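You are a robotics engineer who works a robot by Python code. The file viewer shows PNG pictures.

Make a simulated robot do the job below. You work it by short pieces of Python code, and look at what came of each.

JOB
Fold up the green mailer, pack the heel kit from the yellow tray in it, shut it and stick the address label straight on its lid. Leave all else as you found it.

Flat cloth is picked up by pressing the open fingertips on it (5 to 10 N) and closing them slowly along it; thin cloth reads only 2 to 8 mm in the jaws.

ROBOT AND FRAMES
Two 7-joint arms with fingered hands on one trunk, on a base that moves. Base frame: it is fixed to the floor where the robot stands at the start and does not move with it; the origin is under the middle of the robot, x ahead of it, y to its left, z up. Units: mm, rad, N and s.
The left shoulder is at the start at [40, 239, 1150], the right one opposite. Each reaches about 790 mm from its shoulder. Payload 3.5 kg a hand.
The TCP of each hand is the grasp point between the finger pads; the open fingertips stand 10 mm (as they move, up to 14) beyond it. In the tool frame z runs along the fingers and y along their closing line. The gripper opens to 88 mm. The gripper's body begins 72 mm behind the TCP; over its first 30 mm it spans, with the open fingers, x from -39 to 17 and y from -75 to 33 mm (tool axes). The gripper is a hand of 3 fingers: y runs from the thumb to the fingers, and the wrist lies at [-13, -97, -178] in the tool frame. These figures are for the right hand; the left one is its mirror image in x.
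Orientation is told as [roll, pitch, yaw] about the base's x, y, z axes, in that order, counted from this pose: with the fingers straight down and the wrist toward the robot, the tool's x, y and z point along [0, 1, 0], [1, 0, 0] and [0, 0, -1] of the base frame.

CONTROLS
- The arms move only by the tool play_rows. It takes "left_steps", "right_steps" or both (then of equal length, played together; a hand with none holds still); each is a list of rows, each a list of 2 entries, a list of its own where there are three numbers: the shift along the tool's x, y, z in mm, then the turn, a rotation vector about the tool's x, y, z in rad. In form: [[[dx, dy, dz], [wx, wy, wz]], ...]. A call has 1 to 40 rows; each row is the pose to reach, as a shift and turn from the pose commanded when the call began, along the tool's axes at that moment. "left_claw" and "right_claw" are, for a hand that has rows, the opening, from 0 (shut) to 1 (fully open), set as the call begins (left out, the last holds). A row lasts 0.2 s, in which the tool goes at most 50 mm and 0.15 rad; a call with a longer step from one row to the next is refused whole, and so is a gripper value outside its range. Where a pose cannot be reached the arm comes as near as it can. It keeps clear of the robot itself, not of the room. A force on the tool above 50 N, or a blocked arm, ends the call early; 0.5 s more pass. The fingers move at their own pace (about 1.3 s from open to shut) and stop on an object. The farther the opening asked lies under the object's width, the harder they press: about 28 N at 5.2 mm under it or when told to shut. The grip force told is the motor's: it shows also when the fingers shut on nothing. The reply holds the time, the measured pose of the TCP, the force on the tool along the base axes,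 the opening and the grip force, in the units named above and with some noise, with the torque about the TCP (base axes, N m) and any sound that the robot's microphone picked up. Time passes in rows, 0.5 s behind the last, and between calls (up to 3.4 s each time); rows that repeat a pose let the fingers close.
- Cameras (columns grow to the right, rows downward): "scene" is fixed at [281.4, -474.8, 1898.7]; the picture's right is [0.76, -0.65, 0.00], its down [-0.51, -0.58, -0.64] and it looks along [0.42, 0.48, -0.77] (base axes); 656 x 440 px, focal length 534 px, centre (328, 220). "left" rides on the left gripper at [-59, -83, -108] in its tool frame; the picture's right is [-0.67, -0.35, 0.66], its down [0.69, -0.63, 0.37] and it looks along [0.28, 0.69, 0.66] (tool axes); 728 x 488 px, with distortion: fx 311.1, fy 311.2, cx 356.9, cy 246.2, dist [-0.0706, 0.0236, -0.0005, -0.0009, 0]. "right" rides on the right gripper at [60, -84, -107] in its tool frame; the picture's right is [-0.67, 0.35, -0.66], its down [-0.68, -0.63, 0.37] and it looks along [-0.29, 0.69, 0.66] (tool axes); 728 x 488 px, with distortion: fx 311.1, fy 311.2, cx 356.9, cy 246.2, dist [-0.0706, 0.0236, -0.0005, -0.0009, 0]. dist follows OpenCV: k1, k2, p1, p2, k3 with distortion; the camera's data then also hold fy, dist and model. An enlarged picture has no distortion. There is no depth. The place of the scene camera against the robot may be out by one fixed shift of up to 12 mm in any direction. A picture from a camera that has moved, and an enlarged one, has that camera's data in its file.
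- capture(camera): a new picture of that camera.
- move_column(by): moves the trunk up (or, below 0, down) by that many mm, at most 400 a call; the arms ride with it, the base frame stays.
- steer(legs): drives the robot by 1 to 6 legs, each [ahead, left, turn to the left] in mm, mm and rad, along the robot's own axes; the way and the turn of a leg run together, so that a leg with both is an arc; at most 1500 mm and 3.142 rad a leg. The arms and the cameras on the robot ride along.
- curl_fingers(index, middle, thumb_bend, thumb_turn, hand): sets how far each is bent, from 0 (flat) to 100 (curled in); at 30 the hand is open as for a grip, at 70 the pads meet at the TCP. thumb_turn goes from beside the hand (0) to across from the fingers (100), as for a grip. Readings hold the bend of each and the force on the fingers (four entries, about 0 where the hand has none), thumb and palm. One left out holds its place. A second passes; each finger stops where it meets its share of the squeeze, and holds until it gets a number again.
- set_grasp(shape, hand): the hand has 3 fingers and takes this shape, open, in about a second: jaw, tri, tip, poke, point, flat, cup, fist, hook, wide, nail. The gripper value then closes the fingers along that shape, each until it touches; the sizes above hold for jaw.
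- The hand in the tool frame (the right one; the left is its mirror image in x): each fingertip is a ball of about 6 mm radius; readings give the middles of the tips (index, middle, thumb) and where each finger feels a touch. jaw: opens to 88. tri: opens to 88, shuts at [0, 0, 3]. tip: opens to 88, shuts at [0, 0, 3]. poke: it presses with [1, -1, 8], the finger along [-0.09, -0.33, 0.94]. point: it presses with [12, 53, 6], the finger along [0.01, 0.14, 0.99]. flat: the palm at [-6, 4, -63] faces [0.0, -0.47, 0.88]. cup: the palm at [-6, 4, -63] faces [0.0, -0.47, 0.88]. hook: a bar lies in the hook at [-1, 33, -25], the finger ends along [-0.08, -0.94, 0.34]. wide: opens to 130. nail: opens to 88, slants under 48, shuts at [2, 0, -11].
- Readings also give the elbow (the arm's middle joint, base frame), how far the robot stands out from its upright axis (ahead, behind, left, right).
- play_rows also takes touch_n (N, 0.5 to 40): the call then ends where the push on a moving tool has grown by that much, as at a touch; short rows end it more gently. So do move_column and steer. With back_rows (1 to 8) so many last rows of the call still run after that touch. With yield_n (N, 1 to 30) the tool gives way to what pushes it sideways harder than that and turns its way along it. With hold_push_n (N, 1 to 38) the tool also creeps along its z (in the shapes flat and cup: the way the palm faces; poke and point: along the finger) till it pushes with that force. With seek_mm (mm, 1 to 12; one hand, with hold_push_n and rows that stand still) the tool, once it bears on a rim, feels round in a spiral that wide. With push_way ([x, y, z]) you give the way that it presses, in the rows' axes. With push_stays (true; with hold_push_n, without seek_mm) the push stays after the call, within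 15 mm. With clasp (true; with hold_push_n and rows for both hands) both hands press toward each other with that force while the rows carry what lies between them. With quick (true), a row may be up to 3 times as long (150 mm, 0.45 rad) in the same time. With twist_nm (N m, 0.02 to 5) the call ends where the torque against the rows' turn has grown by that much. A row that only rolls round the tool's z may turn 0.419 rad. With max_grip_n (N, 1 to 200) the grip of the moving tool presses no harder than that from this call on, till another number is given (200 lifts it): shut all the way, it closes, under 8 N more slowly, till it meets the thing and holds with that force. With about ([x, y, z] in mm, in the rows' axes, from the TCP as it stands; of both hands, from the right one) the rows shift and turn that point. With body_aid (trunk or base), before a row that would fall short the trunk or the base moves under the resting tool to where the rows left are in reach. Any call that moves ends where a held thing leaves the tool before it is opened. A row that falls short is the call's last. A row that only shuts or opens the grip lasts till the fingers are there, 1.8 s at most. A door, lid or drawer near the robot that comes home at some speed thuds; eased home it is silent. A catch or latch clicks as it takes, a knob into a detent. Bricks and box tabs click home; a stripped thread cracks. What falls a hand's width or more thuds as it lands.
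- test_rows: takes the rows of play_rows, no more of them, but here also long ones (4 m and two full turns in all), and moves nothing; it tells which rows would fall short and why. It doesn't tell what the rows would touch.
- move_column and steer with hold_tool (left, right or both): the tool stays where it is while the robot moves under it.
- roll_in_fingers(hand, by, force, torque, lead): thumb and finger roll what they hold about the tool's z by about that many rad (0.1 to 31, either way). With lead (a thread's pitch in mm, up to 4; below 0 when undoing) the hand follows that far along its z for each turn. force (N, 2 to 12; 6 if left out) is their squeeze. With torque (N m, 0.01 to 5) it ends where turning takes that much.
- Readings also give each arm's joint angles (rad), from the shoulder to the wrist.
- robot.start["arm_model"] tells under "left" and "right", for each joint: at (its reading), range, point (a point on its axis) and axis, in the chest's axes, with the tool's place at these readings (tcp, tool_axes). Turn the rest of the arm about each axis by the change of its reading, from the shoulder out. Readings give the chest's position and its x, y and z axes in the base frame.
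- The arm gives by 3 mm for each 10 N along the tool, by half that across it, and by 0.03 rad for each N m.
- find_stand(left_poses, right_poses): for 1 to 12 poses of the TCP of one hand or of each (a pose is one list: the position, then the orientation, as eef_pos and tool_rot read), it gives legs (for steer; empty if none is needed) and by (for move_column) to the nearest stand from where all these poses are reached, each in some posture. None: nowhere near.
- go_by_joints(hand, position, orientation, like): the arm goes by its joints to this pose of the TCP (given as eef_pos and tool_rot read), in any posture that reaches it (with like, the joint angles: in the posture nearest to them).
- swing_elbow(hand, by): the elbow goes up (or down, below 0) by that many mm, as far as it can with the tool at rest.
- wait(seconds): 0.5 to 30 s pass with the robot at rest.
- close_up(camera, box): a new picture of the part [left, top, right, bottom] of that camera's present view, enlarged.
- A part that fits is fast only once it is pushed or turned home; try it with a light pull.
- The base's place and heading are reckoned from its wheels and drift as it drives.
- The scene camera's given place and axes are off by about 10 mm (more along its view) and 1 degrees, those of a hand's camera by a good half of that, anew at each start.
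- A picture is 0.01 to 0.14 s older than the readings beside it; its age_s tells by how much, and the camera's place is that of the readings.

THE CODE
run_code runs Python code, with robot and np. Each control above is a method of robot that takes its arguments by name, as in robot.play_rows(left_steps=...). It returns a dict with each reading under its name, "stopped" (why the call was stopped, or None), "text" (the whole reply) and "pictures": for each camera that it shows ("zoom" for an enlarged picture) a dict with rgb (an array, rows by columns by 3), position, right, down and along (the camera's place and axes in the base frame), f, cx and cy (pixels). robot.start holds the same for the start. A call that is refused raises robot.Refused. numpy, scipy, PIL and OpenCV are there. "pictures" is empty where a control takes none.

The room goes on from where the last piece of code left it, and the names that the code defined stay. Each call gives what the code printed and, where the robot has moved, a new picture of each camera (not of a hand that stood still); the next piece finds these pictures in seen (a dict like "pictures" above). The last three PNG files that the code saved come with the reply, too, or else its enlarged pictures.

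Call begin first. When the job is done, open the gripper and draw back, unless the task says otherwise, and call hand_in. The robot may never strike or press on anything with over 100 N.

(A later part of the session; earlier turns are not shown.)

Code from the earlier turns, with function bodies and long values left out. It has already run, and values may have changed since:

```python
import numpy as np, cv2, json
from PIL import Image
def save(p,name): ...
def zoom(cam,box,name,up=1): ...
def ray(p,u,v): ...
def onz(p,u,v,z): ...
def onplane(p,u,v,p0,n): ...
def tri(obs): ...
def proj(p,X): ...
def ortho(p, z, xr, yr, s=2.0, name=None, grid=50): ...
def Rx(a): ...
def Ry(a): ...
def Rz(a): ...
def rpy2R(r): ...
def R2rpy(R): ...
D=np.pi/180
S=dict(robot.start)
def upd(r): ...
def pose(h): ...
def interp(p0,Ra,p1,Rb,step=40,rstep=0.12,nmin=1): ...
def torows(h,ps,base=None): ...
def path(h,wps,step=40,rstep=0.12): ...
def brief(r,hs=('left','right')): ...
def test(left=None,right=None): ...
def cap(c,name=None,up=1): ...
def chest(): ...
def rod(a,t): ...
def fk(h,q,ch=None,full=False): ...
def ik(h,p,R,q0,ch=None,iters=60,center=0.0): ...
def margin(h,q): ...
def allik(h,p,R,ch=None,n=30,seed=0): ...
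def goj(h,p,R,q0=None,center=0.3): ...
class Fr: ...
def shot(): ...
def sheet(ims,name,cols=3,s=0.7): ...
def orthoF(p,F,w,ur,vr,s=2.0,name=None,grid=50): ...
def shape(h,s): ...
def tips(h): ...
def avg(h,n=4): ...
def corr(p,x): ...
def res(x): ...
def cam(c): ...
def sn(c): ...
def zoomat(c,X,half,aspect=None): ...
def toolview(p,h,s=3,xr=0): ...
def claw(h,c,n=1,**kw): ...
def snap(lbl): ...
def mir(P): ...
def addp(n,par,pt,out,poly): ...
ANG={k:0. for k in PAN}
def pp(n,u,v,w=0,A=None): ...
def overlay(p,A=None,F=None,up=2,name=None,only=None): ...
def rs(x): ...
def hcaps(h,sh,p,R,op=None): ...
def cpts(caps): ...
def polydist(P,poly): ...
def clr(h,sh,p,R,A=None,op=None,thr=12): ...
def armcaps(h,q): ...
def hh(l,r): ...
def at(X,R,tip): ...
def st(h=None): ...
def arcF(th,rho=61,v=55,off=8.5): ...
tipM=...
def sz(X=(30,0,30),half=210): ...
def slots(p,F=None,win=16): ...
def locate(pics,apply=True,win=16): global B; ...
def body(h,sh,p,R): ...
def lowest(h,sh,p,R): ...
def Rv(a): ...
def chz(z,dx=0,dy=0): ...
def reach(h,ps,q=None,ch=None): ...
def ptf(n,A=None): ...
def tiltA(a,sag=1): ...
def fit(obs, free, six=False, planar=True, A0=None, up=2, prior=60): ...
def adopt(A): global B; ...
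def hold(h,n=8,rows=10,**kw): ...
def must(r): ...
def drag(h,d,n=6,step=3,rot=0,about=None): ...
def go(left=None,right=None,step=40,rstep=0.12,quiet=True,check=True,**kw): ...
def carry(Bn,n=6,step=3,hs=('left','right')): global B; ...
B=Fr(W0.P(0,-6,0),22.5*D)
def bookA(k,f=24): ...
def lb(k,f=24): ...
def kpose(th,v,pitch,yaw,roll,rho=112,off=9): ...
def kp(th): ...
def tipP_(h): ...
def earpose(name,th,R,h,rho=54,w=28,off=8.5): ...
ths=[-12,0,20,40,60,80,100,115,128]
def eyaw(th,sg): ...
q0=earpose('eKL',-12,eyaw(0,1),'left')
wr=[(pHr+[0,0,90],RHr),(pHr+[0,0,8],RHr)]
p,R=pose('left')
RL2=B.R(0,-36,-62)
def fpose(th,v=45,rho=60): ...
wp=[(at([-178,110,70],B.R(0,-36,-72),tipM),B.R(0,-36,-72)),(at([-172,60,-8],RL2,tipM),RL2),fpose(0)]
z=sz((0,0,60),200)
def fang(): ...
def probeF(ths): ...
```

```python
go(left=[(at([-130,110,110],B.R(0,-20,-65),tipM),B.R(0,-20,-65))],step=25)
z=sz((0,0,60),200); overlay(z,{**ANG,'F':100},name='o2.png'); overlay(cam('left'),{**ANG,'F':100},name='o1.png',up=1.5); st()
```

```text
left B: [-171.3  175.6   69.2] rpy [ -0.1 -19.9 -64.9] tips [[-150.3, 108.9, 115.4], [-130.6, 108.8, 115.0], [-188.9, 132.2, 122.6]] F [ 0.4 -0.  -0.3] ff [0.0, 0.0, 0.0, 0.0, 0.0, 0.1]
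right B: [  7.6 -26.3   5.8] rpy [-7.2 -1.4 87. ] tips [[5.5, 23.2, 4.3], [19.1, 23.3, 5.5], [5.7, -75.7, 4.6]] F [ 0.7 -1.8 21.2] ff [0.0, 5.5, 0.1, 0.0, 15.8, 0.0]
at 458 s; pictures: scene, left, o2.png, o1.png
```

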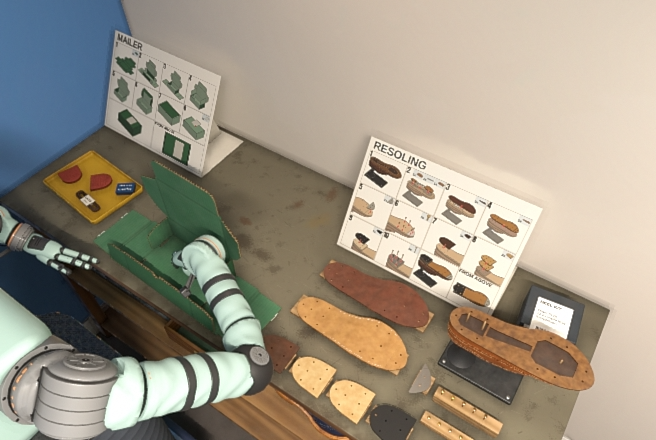

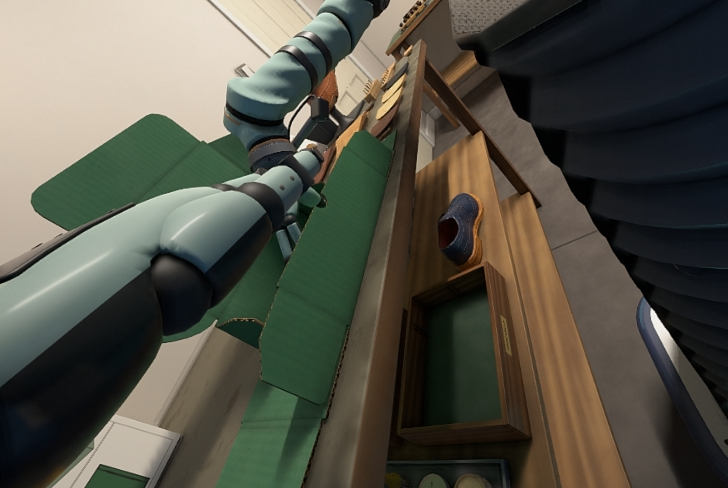

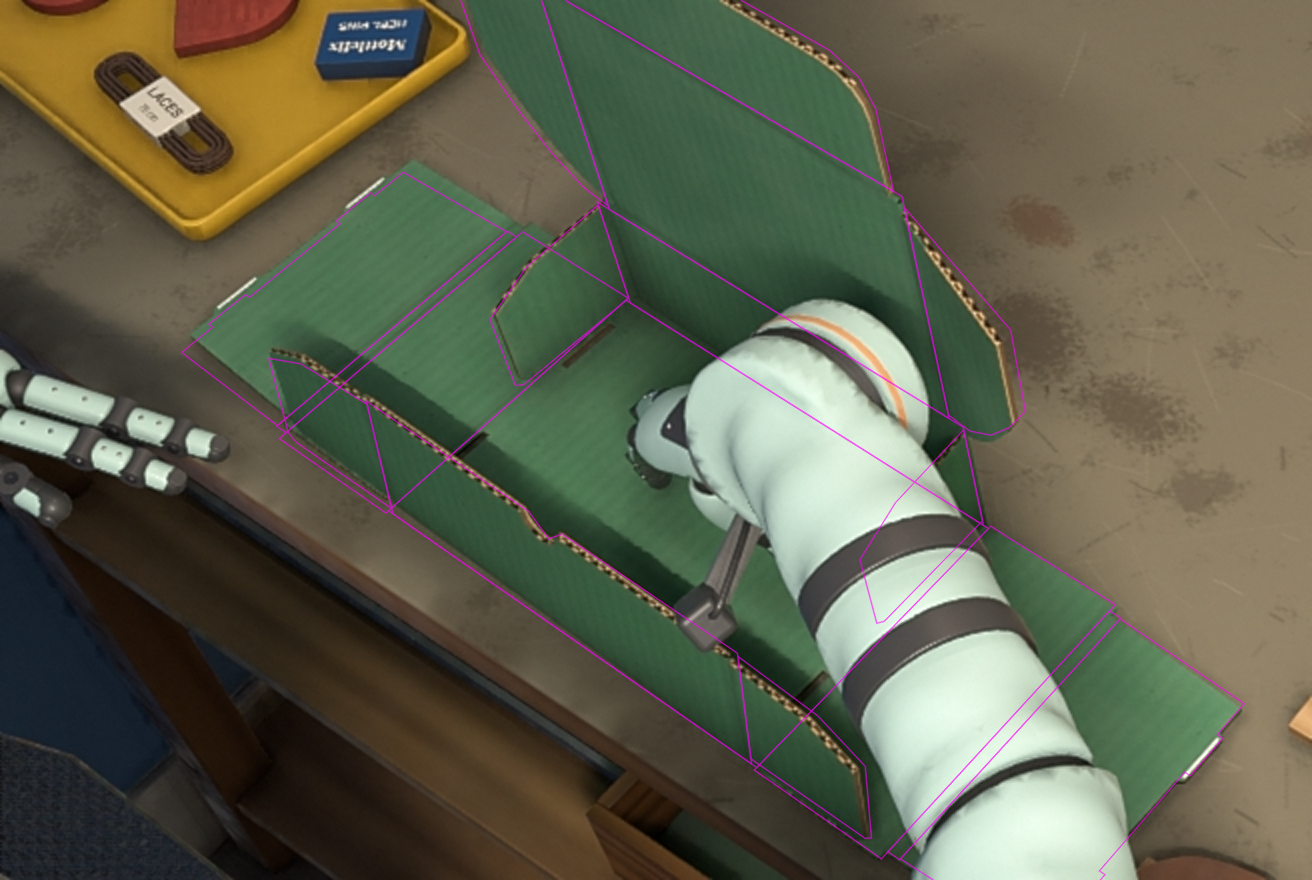

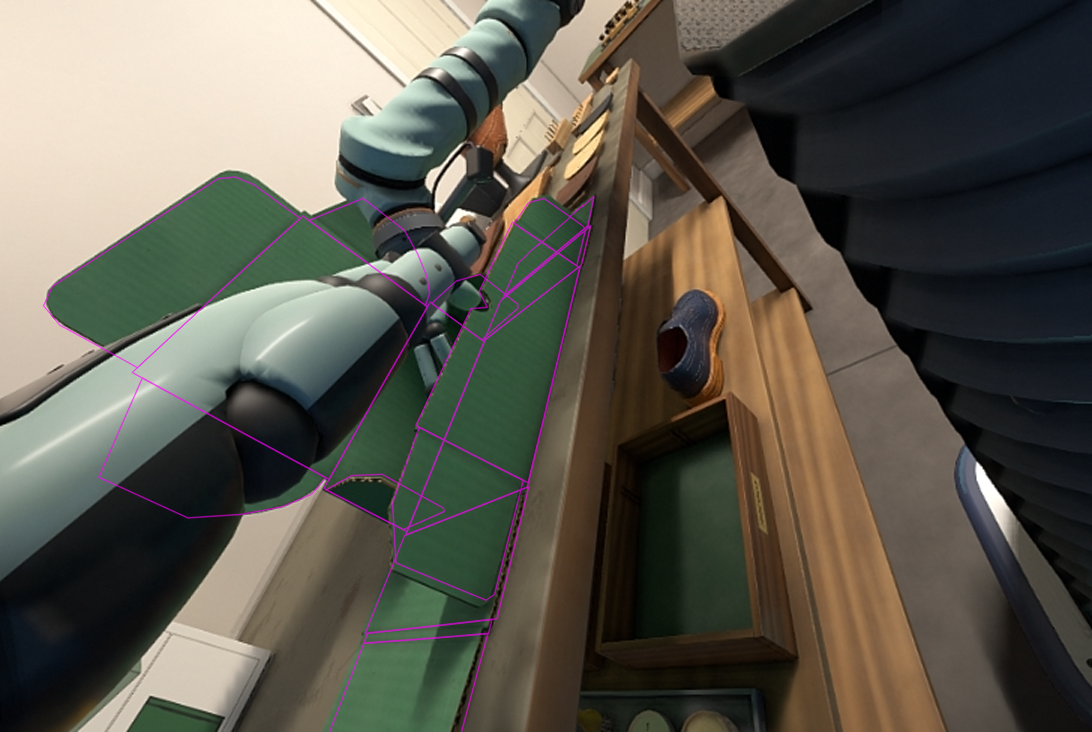

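```python
A=fit([(z,'base',(39,109.4),(588,346)),(z,'IL',(68.5,266.5),(412,161)),(z,'IL',(-68.5,266.5),(191,335)),(z,'IR',(68.5,-266.5),(1242,707)),(z,'eFL',(-129,182),(270,350)),(z,'eFR',(-129,-182),(858,770)),(z,'eKL',(129,182),(492,314)),(z,'lid',(290.5,-104.5),(899,201))],['F','K','eKL'],A0={**ANG,'F':97})
adopt(A)
def fyaw(th,sg): return B.R(0,0,-sg*(68+0.1*max(th,0)))
for th in ths:
    q=earpose('eFL',th,fyaw(th,1),'left',rho=50); print(th,clr('left','point',*q,A={**ANG,'F':93,'eFL':max(th,0)}),hh(hcaps('left','point',*q),hcaps('right','jaw',*pose('right'))),body('left','point',*q))
q0=earpose('eFL',-12,fyaw(0,1),'left',rho=50)
wp=[(q0[0]+B.Q@[-25,15,25],q0[1]),q0]
test(left=wp+[earpose('eFL',th,fyaw(th,1),'left',rho=50) for th in ths])
```

```text
base [ 3.  1. -1.] {'F': 97.1, 'K': 89.0, 'eKL': 87.6} res [0.1 1.5 2.2 0.4 0.4 1.2 0.8 0.7]
[484.5 330.2 804.3] 13.83 {'F': 97, 'K': 89, 'eKL': 88, 'eKR': 89, 'dR': 10}
-12 {'eFL': ('m0', 8.9)} ('i1', 'i1', 152.8) ('cam', 167)
0 {'eFL': ('i1', 0.1)} ('i1', 'i1', 149.9) ('cam', 175)
20 {'eFL': ('i1', 0.2)} ('i2', 'i1', 141.7) ('cam', 192)
40 {'eFL': ('i1', 0.1)} ('i2', 'i1', 129.7) ('cam', 203)
60 {'eFL': ('i1', -0.2)} ('i2', 'i1', 114.7) ('cam', 210)
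80 {'eFL': ('i1', -0.6)} ('i2', 'i1', 97.7) ('cam', 212)
100 {'eFL': ('i1', -1.0)} ('i2', 'i1', 80.3) ('cam', 210)
115 {'eFL': ('i1', -1.3)} ('i2', 'i1', 68.4) ('cam', 205)
128 {'eFL': ('i1', -1.6), 'eKL': ('m0', 11.5)} ('i2', 'i1', 60.1) ('cam', 199)
every row is in reach
left fingertips at the last pose, as now bent (base frame): [[447.0, 385.0, 851.0], [468.0, 384.0, 847.0], [412.0, 405.0, 870.0]]
at 461 s; pictures: scene
```

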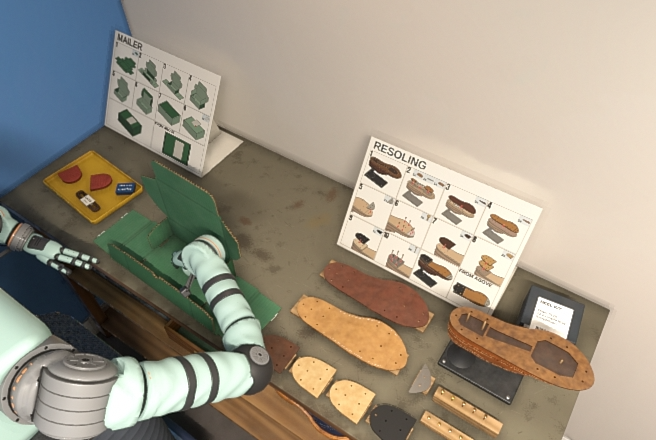

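```python
go(left=[(at([-130,170,100],q0[1],tipP_('left')),q0[1])],step=30)
shape('left','point')
go(left=wp,step=20)
for grp in([0,10,20],[35,50],[65,80],[95,110,120,130]):
    go(left=[earpose('eFL',th,fyaw(th,1),'left',rho=50) for th in grp],step=5,touch_n=6); print(grp[-1],S['left_finger forces'],np.array(S['left_force'])@B.Q)
go(left=[earpose('eFL',th,fyaw(th,1),'left',rho=50) for th in(115,100,85,70)],step=8)
p,R=pose('left'); go(left=[(p+B.Q@[-10,40,30],R),(B.P(-50,220,110),B.R(0,0,-65))],step=30)
ANG['eFL']=89; ANG['F']=92
z=sz((0,0,60),200); overlay(z,name='o2.png'); overlay(cam('left'),name='o1.png',up=1.5);
```

```text
left point [[-11.8, 54.0, -1.4], [8.4, -6.1, -46.0], [-16.0, 29.2, -22.7]] [28.0, 98.0, 96.0, 58.0]
20 [1.1, 0.0, 0.1, 0.1, 0.0, 0.0] [-0.9 -1.  -1.4]
>> stopped in row 3 (left hand): the force on the tool changed by as much as was asked; the commanded pose now lies on the row's line, as far along as the tool got
left B: [-68.6 216.2  27.2] rpy [ -0.1   0.2 -71.2] tips [[-63.4, 163.0, 27.9], [-62.5, 223.8, 75.2], [-74.7, 186.5, 48.7]] F [-3.7  2.6 -0.1] ff [4.4, 0.0, 0.0, 0.0, 0.0, 0.1]
right B: [  5.  -26.8   5.7] rpy [-7.3 -1.3 87.9] tips [[2.2, 22.7, 4.1], [16.9, 22.4, 5.2], [3.4, -76.3, 4.1]] F [ 3.5 -2.4 20.2] ff [0.1, 4.3, 0.0, 0.0, 15.0, 0.0]
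Traceback (most recent call last):
  File "code69", line 6, in <module>
    go(left=[earpose('eFL',th,fyaw(th,1),'left',rho=50) for th in grp],step=5,touch_n=6); print(grp[-1],S['left_finger forces'],np.array(S['left_force'])@B.Q)
    ~~^^^^^^^^^^^^^^^^^^^^^^^^^^^^^^^^^^^^^^^^^^^^^^^^^^^^^^^^^^^^^^^^^^^^^^^^^^^^^^^^^^
  File "code44", line 12, in go
    return must(_go(left,right,step,rstep,quiet,**kw))
  File "code40", line 19, in must
    if r.get('bad'): st(); raise RuntimeError('move ended early')
                           ^^^^^^^^^^^^^^^^^^^^^^^^^^^^^^^^^^^^^^
RuntimeError: move ended early
at 473 s; pictures: scene, left
```

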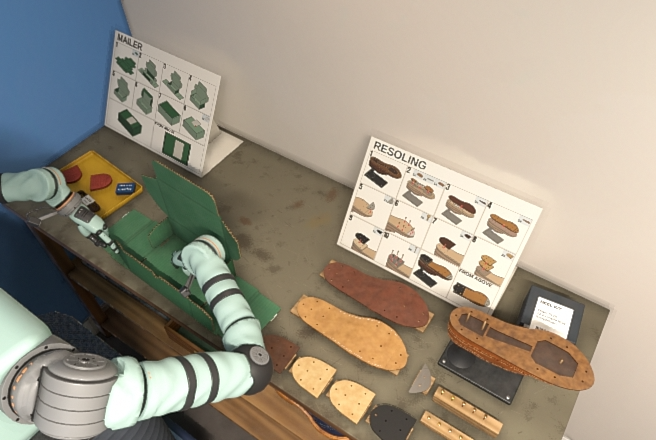

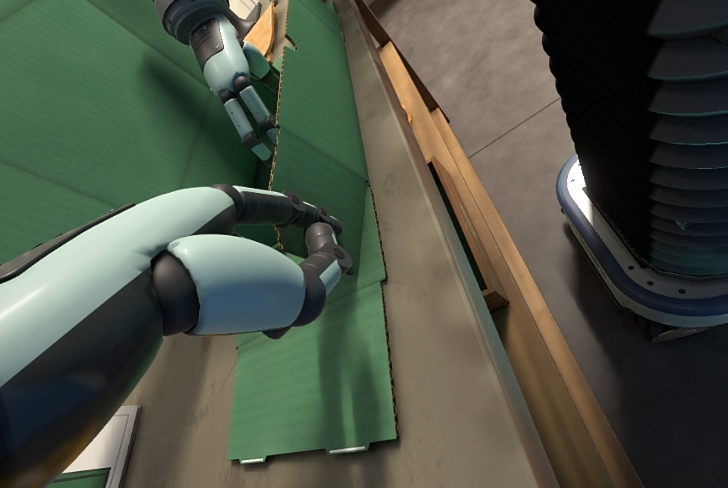

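```python
def fe(th,w=11,rho=55): return earpose('eFL',th,fyaw(th,1),'left',rho=rho,w=w)
go(left=[earpose('eFL',0,fyaw(0,1),'left',rho=52),fe(0)],step=6)
for grp in([10,20],[28,35],[42,50],[65,80],[95,110]):
    go(left=[fe(th) for th in grp],step=5,touch_n=6); print(grp[-1],S['left_finger forces'],np.array(S['left_force'])@B.Q)
go(left=[fe(120,13,53),fe(130,15,51)],step=5,touch_n=6);print(S['left_finger forces'])
go(left=[fe(th,15,51) for th in(115,100,85,70)],step=8)
p,R=pose('left'); go(left=[(p+B.Q@[-10,40,40],R),(B.P(-50,220,110),B.R(0,0,-65))],step=30)
ANG['eFL']=89; ANG['F']=92
z=sz((0,0,60),200); overlay(z,name='o2.png'); overlay(cam('left'),name='o1.png',up=1.5);
```

```text
20 [0.8, 0.1, 0.0, 0.0, 0.0, 0.1] [-0.1 -0.3  0.1]
35 [1.9, 0.0, 0.1, 0.0, 0.1, 0.1] [-1.8  0.1  0.4]
50 [0.9, 0.0, 0.1, 0.0, 0.0, 0.1] [-0.9 -0.1  0.2]
80 [1.0, 0.0, 0.1, 0.0, 0.0, 0.0] [-0.1  1.1 -0.1]
110 [0.9, 0.0, 0.1, 0.0, 0.0, 0.0] [-0.5  1.3  0.7]
[1.1, 0.1, 0.0, 0.1, 0.0, 0.0]
at 500 s; pictures: scene, left, o2.png, o1.png
```

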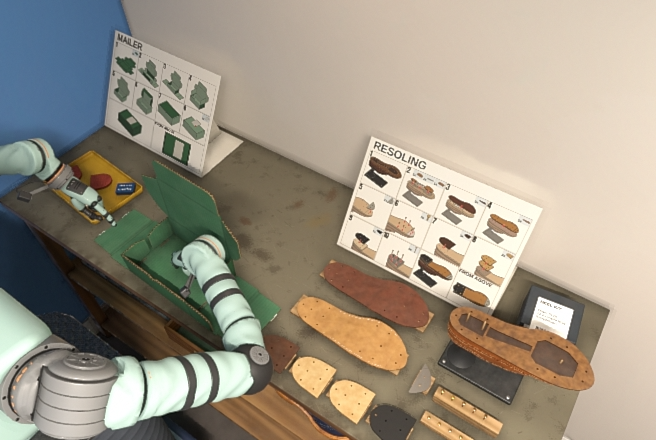

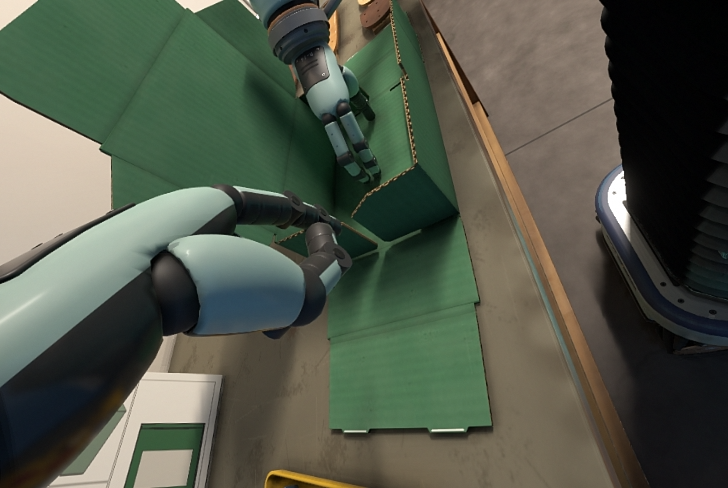

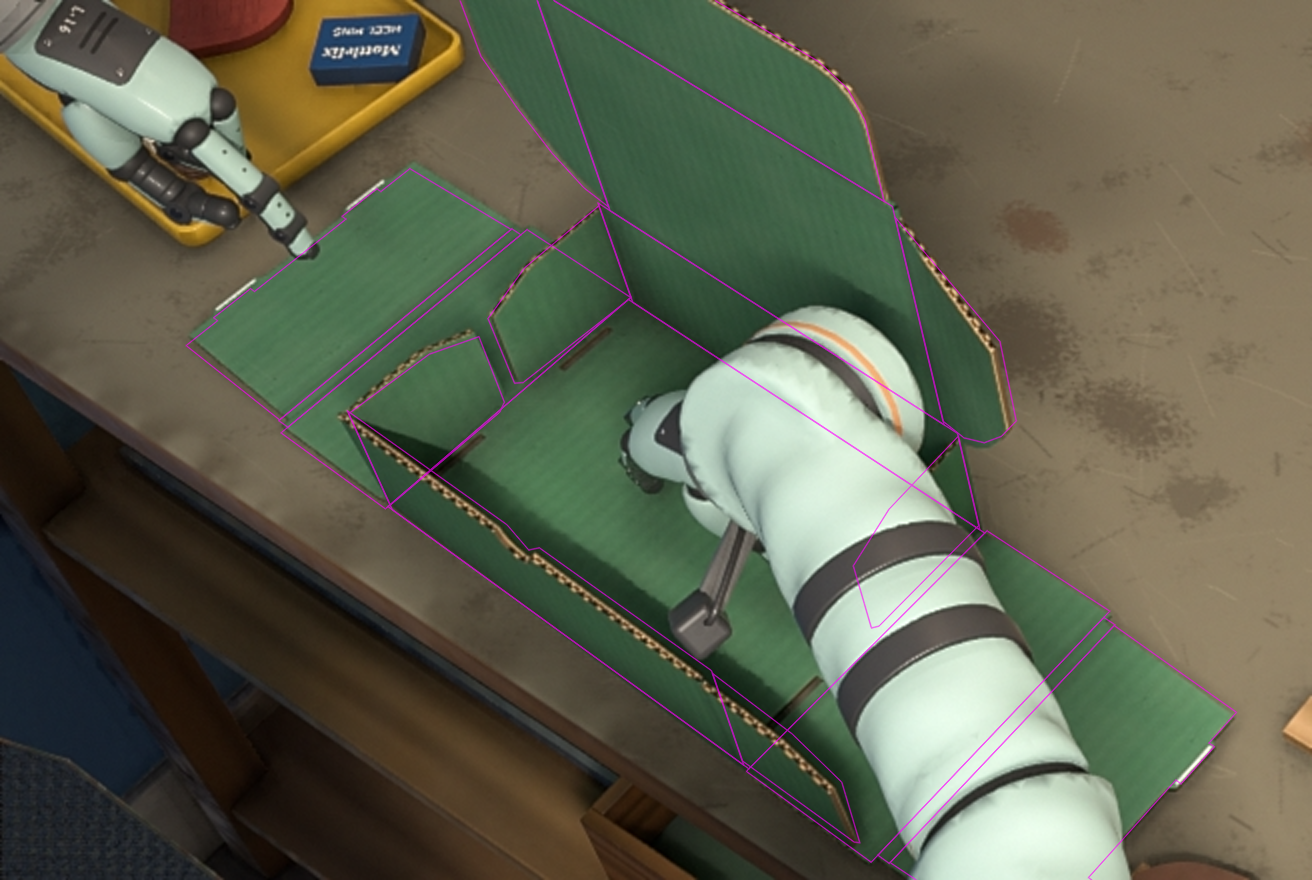

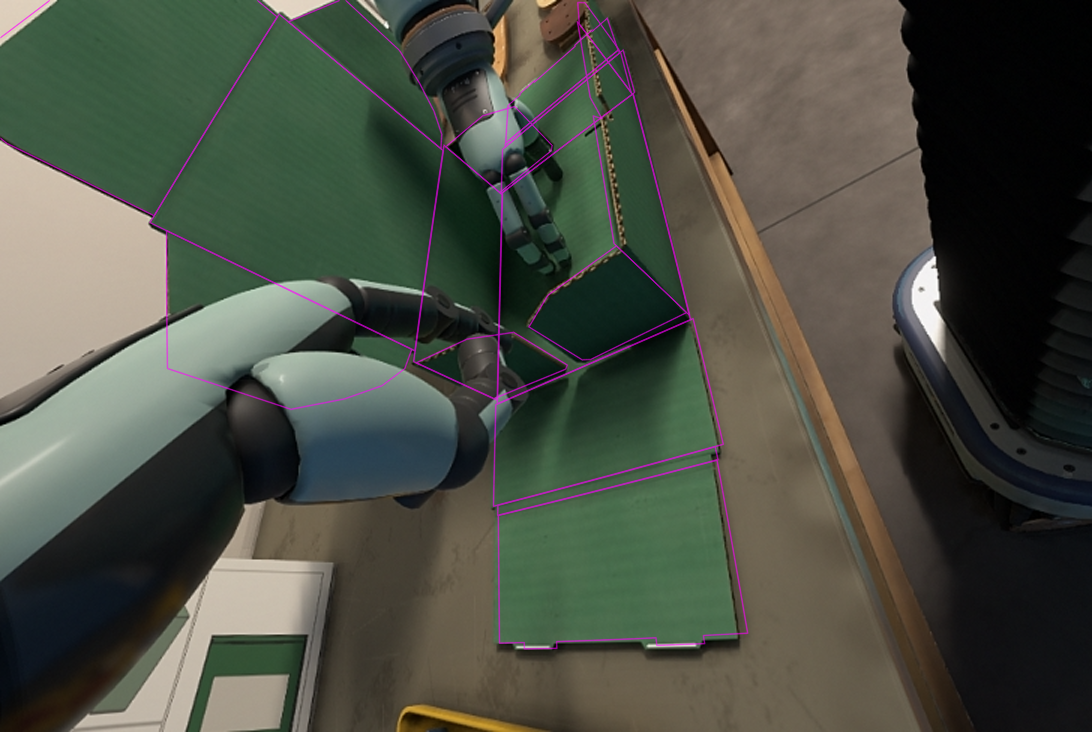

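```python
ANG['F']=90; ANG['eFL']=88
locate([cam('left'),cam('right')],apply=False)
A=fit([(z,'IL',(68.5,266.5),(414,163)),(z,'IL',(-68.5,266.5),(191,340)),(z,'IR',(68.5,-266.5),(1235,714))],[]); adopt(A)
shape('left','nail'); claw('left',0.45); print(S['left_fingertips'])
r=upd(robot.curl_fingers(hand='left',index=95)); print(S['left_fingertips'],S['left_bend'])
tn=np.array(S['left_fingertips'][2]); RN=B.R(0,0,-90)
go(left=[(at([-12,280,60],RN,tn),RN),(at([-12,280,14],RN,tn),RN)],step=25,quiet=False)
drag('left',np.zeros(3)+1e-3,n=2.5)
Image.fromarray(cam('left')['rgb']).save('o1.png'); zz=zoomat('left',B.P(-12,268,0),35); overlay(zz,name='o2.png');
```

```text
too few [('s4', array([ -39. , -109.4]), array([ -39.1, -108.3]))]
base [ 1.2  0.4 -0.5] {} res [0.5 0.4 0.2]
[485.6 330.9 804.3] 13.36 {'F': 90, 'K': 89, 'eFL': 88, 'eKL': 88, 'eKR': 89, 'dR': 10}
left nail [[0.2, 49.3, 1.9], [7.5, -2.6, -40.3], [-0.6, -45.4, 2.8]] [30.0, 93.0, 34.0, 96.0]
[[-1.2, 25.0, -11.0], [8.0, -3.1, -39.4], [-0.3, -25.9, -12.5]]
[[-3.8, -8.3, -34.9], [8.0, -3.1, -39.4], [-0.3, -25.9, -12.5]] [91.0, 93.0, 39.0, 100.0]
left B: [-11.1 256.2   0.2] rpy [ -0.1  -0.2 -90.1] tips [[-14.7, 265.8, 40.5], [-3.0, 259.4, 39.6], [-11.3, 282.2, 12.6]] F [ 0.3 -0.2 -0.2] ff [0.0, 0.1, 0.1, 0.0, 0.1, 0.0]
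left B: [-12.1 256.6  -3.4] rpy [ -0.1   0.  -89.8] tips [[-15.8, 266.0, 36.9], [-4.1, 259.7, 36.0], [-12.5, 282.5, 9.1]] F [-0.5 -0.8  0.1] ff [0.0, 0.0, 0.1, 0.1, 1.1, 0.1]
at 515 s; pictures: scene, left, o1.png, o2.png
```

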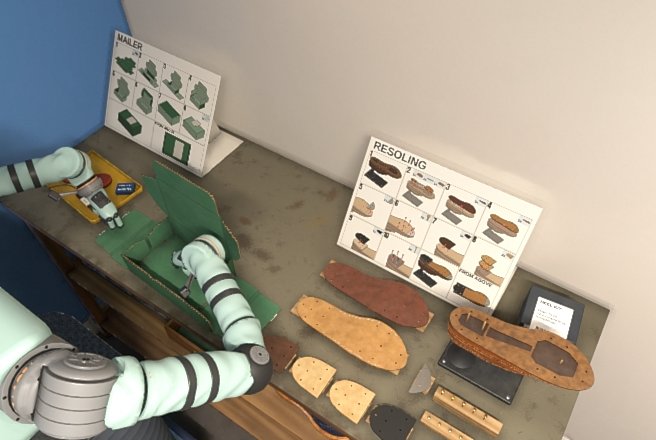

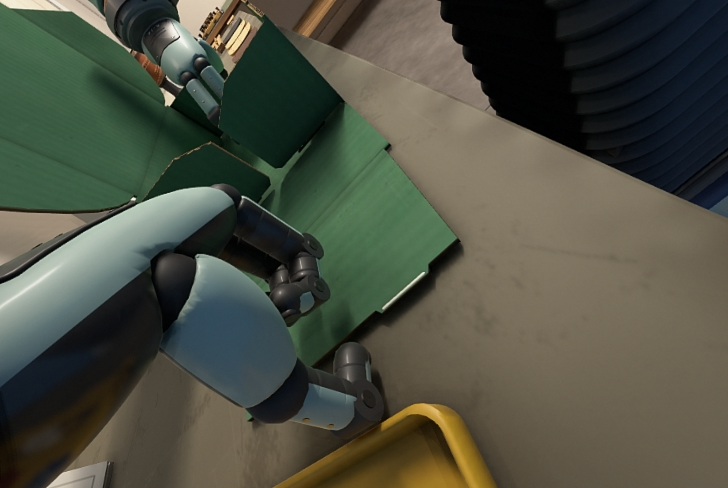

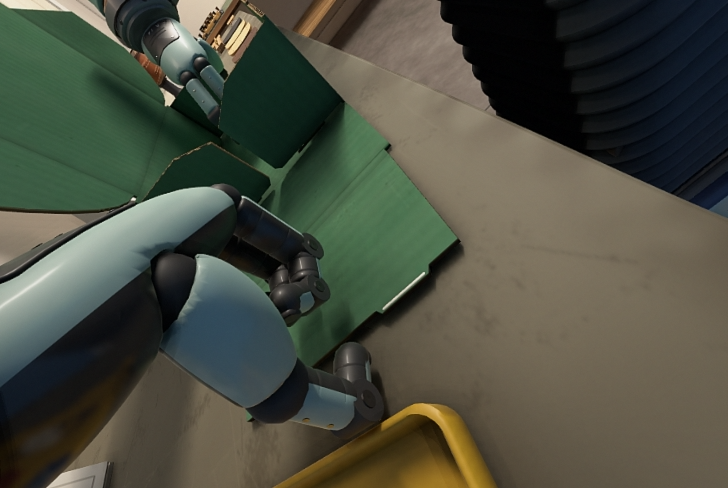

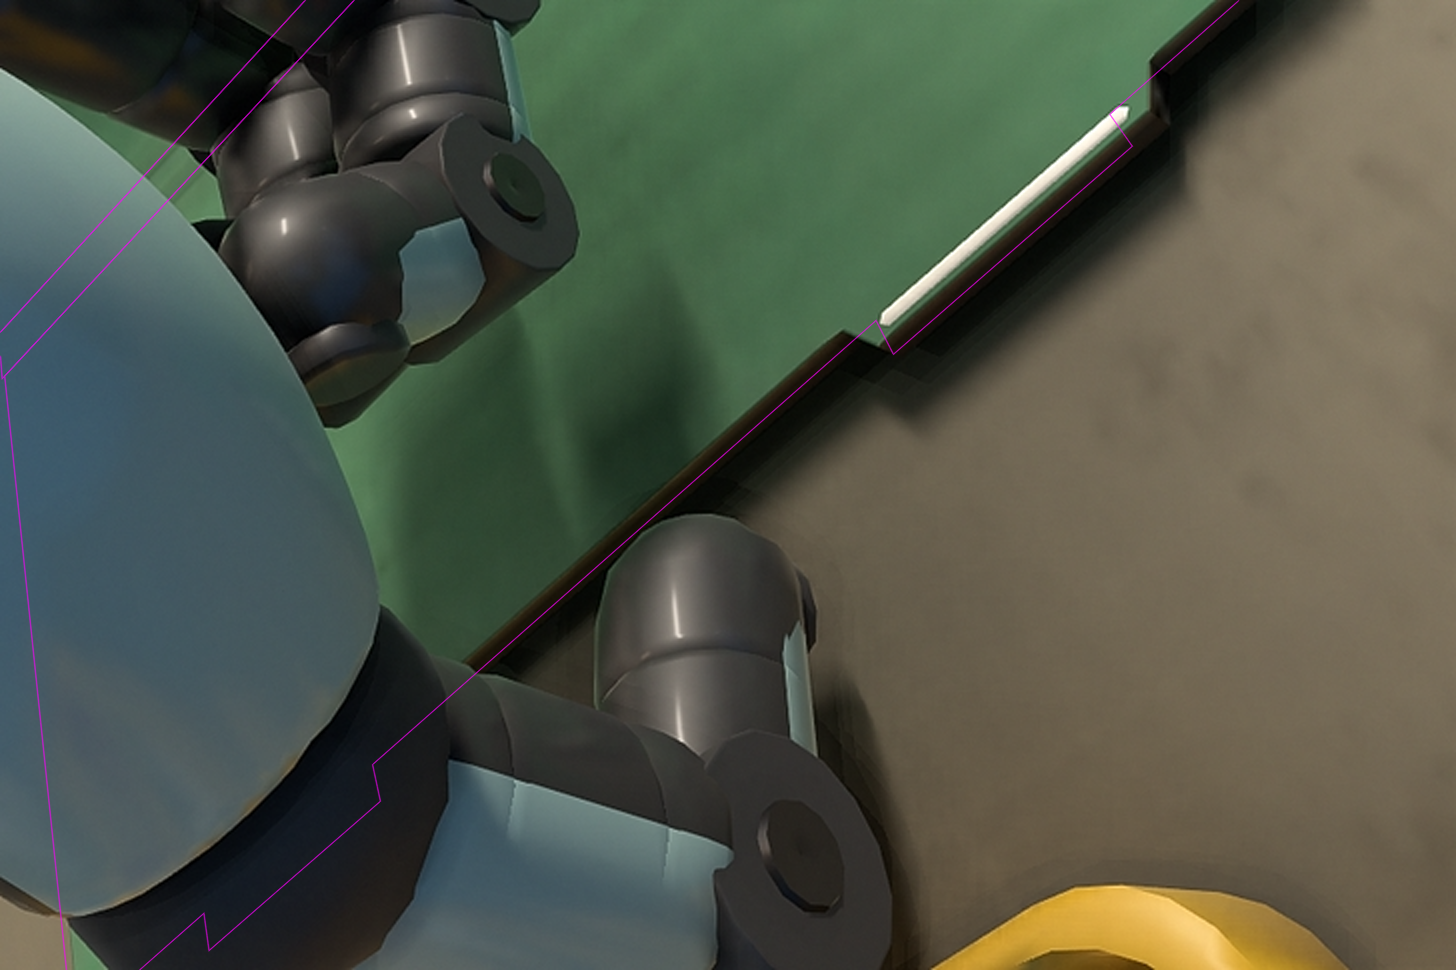

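```python
go(left=[(at([-14,276,9],RN,tn),RN)],step=3,quiet=False)
drag('left',np.zeros(3)+1e-3,n=2.5)
drag('left',B.Q@[0,-8,0],n=2.5,step=1)
zz=zoomat('left',B.P(-12,262,0),35); overlay(zz,name='o2.png');
```

```text
left B: [-13.5 249.   -2.3] rpy [ -0.1  -0.1 -89.8] tips [[-17.2, 258.5, 38.0], [-5.5, 252.2, 37.1], [-13.9, 274.9, 10.1]] F [-0.4  0.1 -0.1] ff [0.1, 0.0, 0.0, 0.0, 0.0, 0.1]
left B: [-12.7 248.4  -8.6] rpy [ -0.1  -0.1 -89.8] tips [[-16.4, 257.9, 31.7], [-4.7, 251.6, 30.8], [-13.1, 274.3, 3.8]] F [-0.1 -0.1 -0.3] ff [0.0, 0.0, 0.0, 0.0, 0.0, 0.0]
left B: [-13.6 243.7  -8.6] rpy [ -0.1   0.  -89.8] tips [[-17.3, 253.1, 31.7], [-5.5, 246.8, 30.8], [-13.5, 271.2, 1.9]] F [0.3 4.9 4.2] ff [0.0, 0.0, 0.0, 0.0, 7.1, 0.1]
at 525 s; pictures: scene, left, o2.png
```

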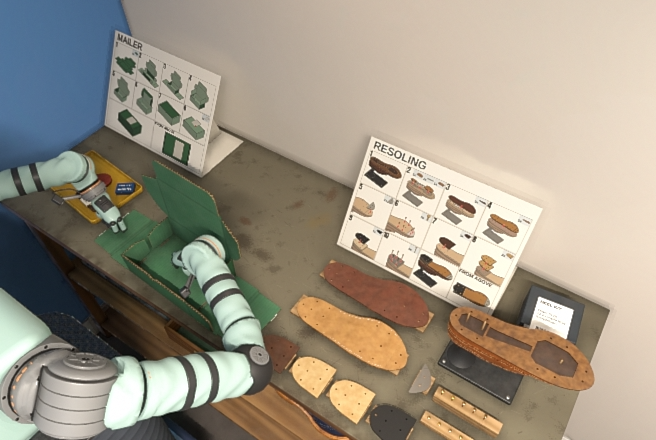

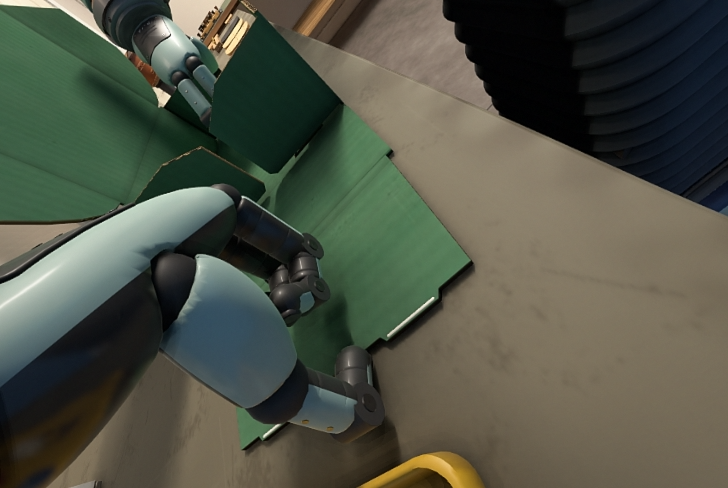

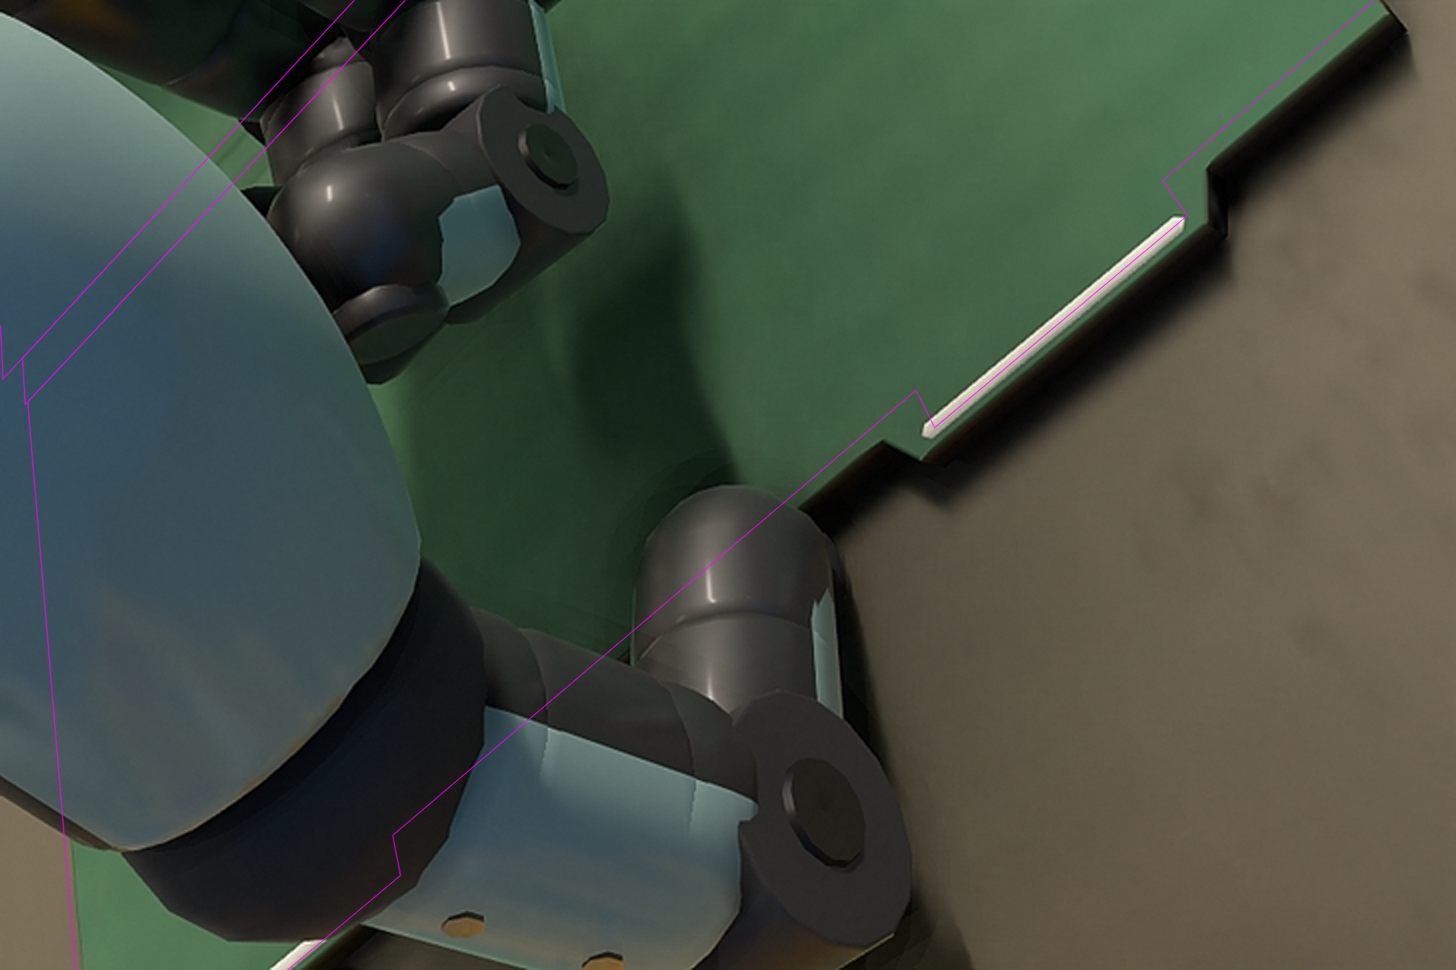

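```python
def rel(h,d,step=3,R=None,**kw):
    p,Rr=pose(h); n=max(1,int(np.ceil(np.linalg.norm(d)/step))); d=B.Q@np.array(d,float)
    r=upd(robot.play_rows(**{h+'_steps':[[(Rr.T@d*i/n).tolist(),[0,0,0]] for i in range(1,n+1)]},**kw))
    if r['stopped'] or 'short' in r['text']: print(r['stopped'],r['text'][-200:])
    st(h); return r
rel('left',[0,0,5],1.5); rel('left',[0,0,10],2)
zz=zoomat('left',B.P(-12,258,12),40); overlay(zz,name='o2.png');
```

```text
left B: [-12.8 243.3  -5.4] rpy [ -0.1  -0.1 -89.9] tips [[-16.5, 252.8, 34.9], [-4.8, 246.5, 34.0], [-12.9, 270.8, 5.5]] F [0.9 3.8 0.6] ff [0.1, 0.0, 0.0, 0.0, 3.2, 0.1]
left B: [-14.3 243.    5.4] rpy [ -0.2  -0.1 -89.8] tips [[-17.9, 252.5, 45.7], [-6.2, 246.2, 44.8], [-14.4, 270.6, 16.3]] F [0.3 4.  0.7] ff [0.1, 0.1, 0.1, 0.0, 4.0, 0.0]
at 532 s; pictures: scene, left, o2.png
```

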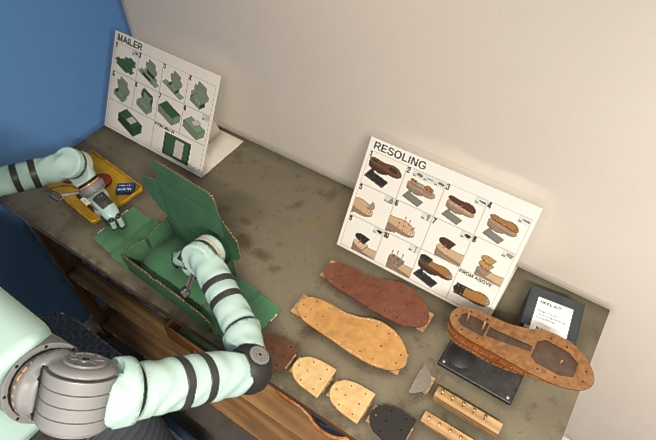

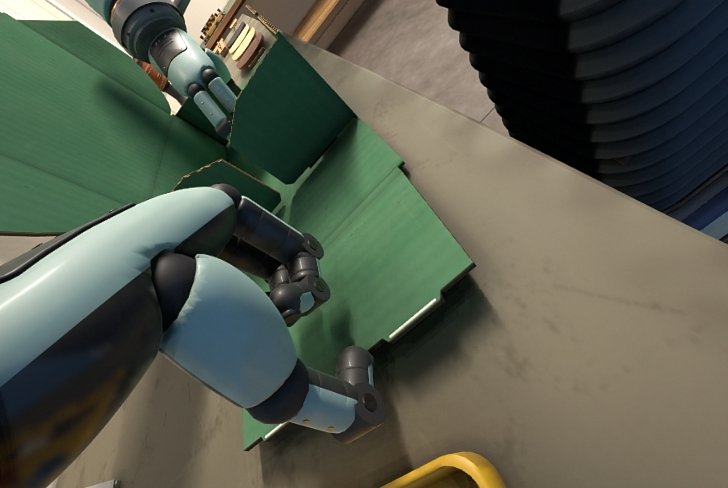

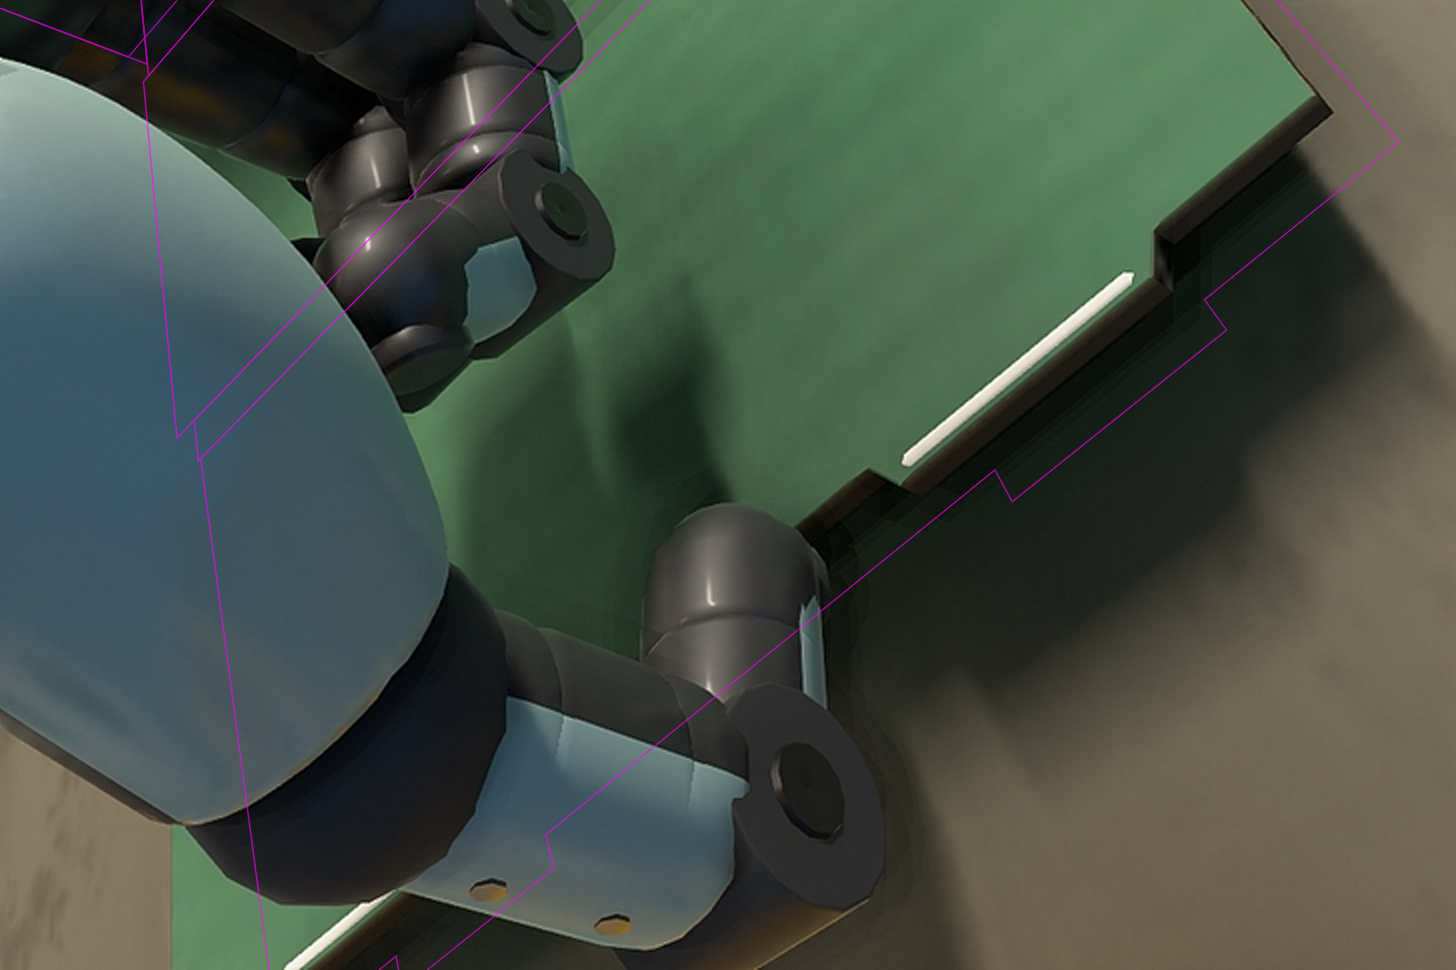

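```python
def sideA(sd,s,rel_): return {**ANG,'S'+sd:s,'T'+sd:rel_/2,'I'+sd:rel_/2}
def edge(sd,s,rel_,u=0): return pp('I'+sd,u,266.5*(1 if sd=='L' else -1),A=sideA(sd,s,rel_))
p0,Rn0=pose('left'); e0=edge('L',3.5,3)
def npose(s,rel_): return p0+B.Q@(edge('L',s,rel_)-e0),Rn0
for s,rl in[(7,9),(11,16),(16,23),(22,29),(30,33),(38,35),(46,37),(54,39)]:
    go(left=[npose(s,rl)],step=5,touch_n=7); print(s,rl,S['left_finger forces'],np.array(S['left_force'])@B.Q,B.inv(tips('left')[2]))
z=sz((0,60,60),170); overlay(z,sideA('L',54,39),name='o2.png'); overlay(cam('left'),sideA('L',54,39),name='o1.png',up=1.5);
```

```text
7 9 [0.1, 0.1, 0.0, 0.1, 2.8, 0.0] [0.2 2.4 0.3] [-13.3 268.1  33.9]
11 16 [0.1, 0.0, 0.0, 0.0, 0.1, 0.1] [ 0.1 -0.4 -0.6] [-14.7 259.9  52.4]
16 23 [0.0, 0.0, 0.0, 0.0, 0.1, 0.1] [-0.1  0.6 -0.6] [-15.4 248.7  71.8]
22 29 [0.1, 0.0, 0.1, 0.0, 0.0, 0.1] [-0.5  0.3  0.3] [-13.7 236.6  90.5]
30 33 [0.0, 0.0, 0.1, 0.0, 0.1, 0.0] [-0.7  0.4  0.9] [-15.2 219.8 108.8]
38 35 [0.0, 0.0, 0.0, 0.0, 0.1, 0.0] [0.5 0.3 0.1] [-13.1 199.6 122.7]
46 37 [0.0, 0.0, 0.1, 0.0, 0.0, 0.0] [ 0.3  0.1 -0.3] [-14.7 179.5 133.4]
54 39 [0.1, 0.1, 0.0, 0.1, 0.0, 0.1] [ 1.1  0.4 -0.1] [-13.8 159.8 140.4]
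at 555 s; pictures: scene, left, o2.png, o1.png
```

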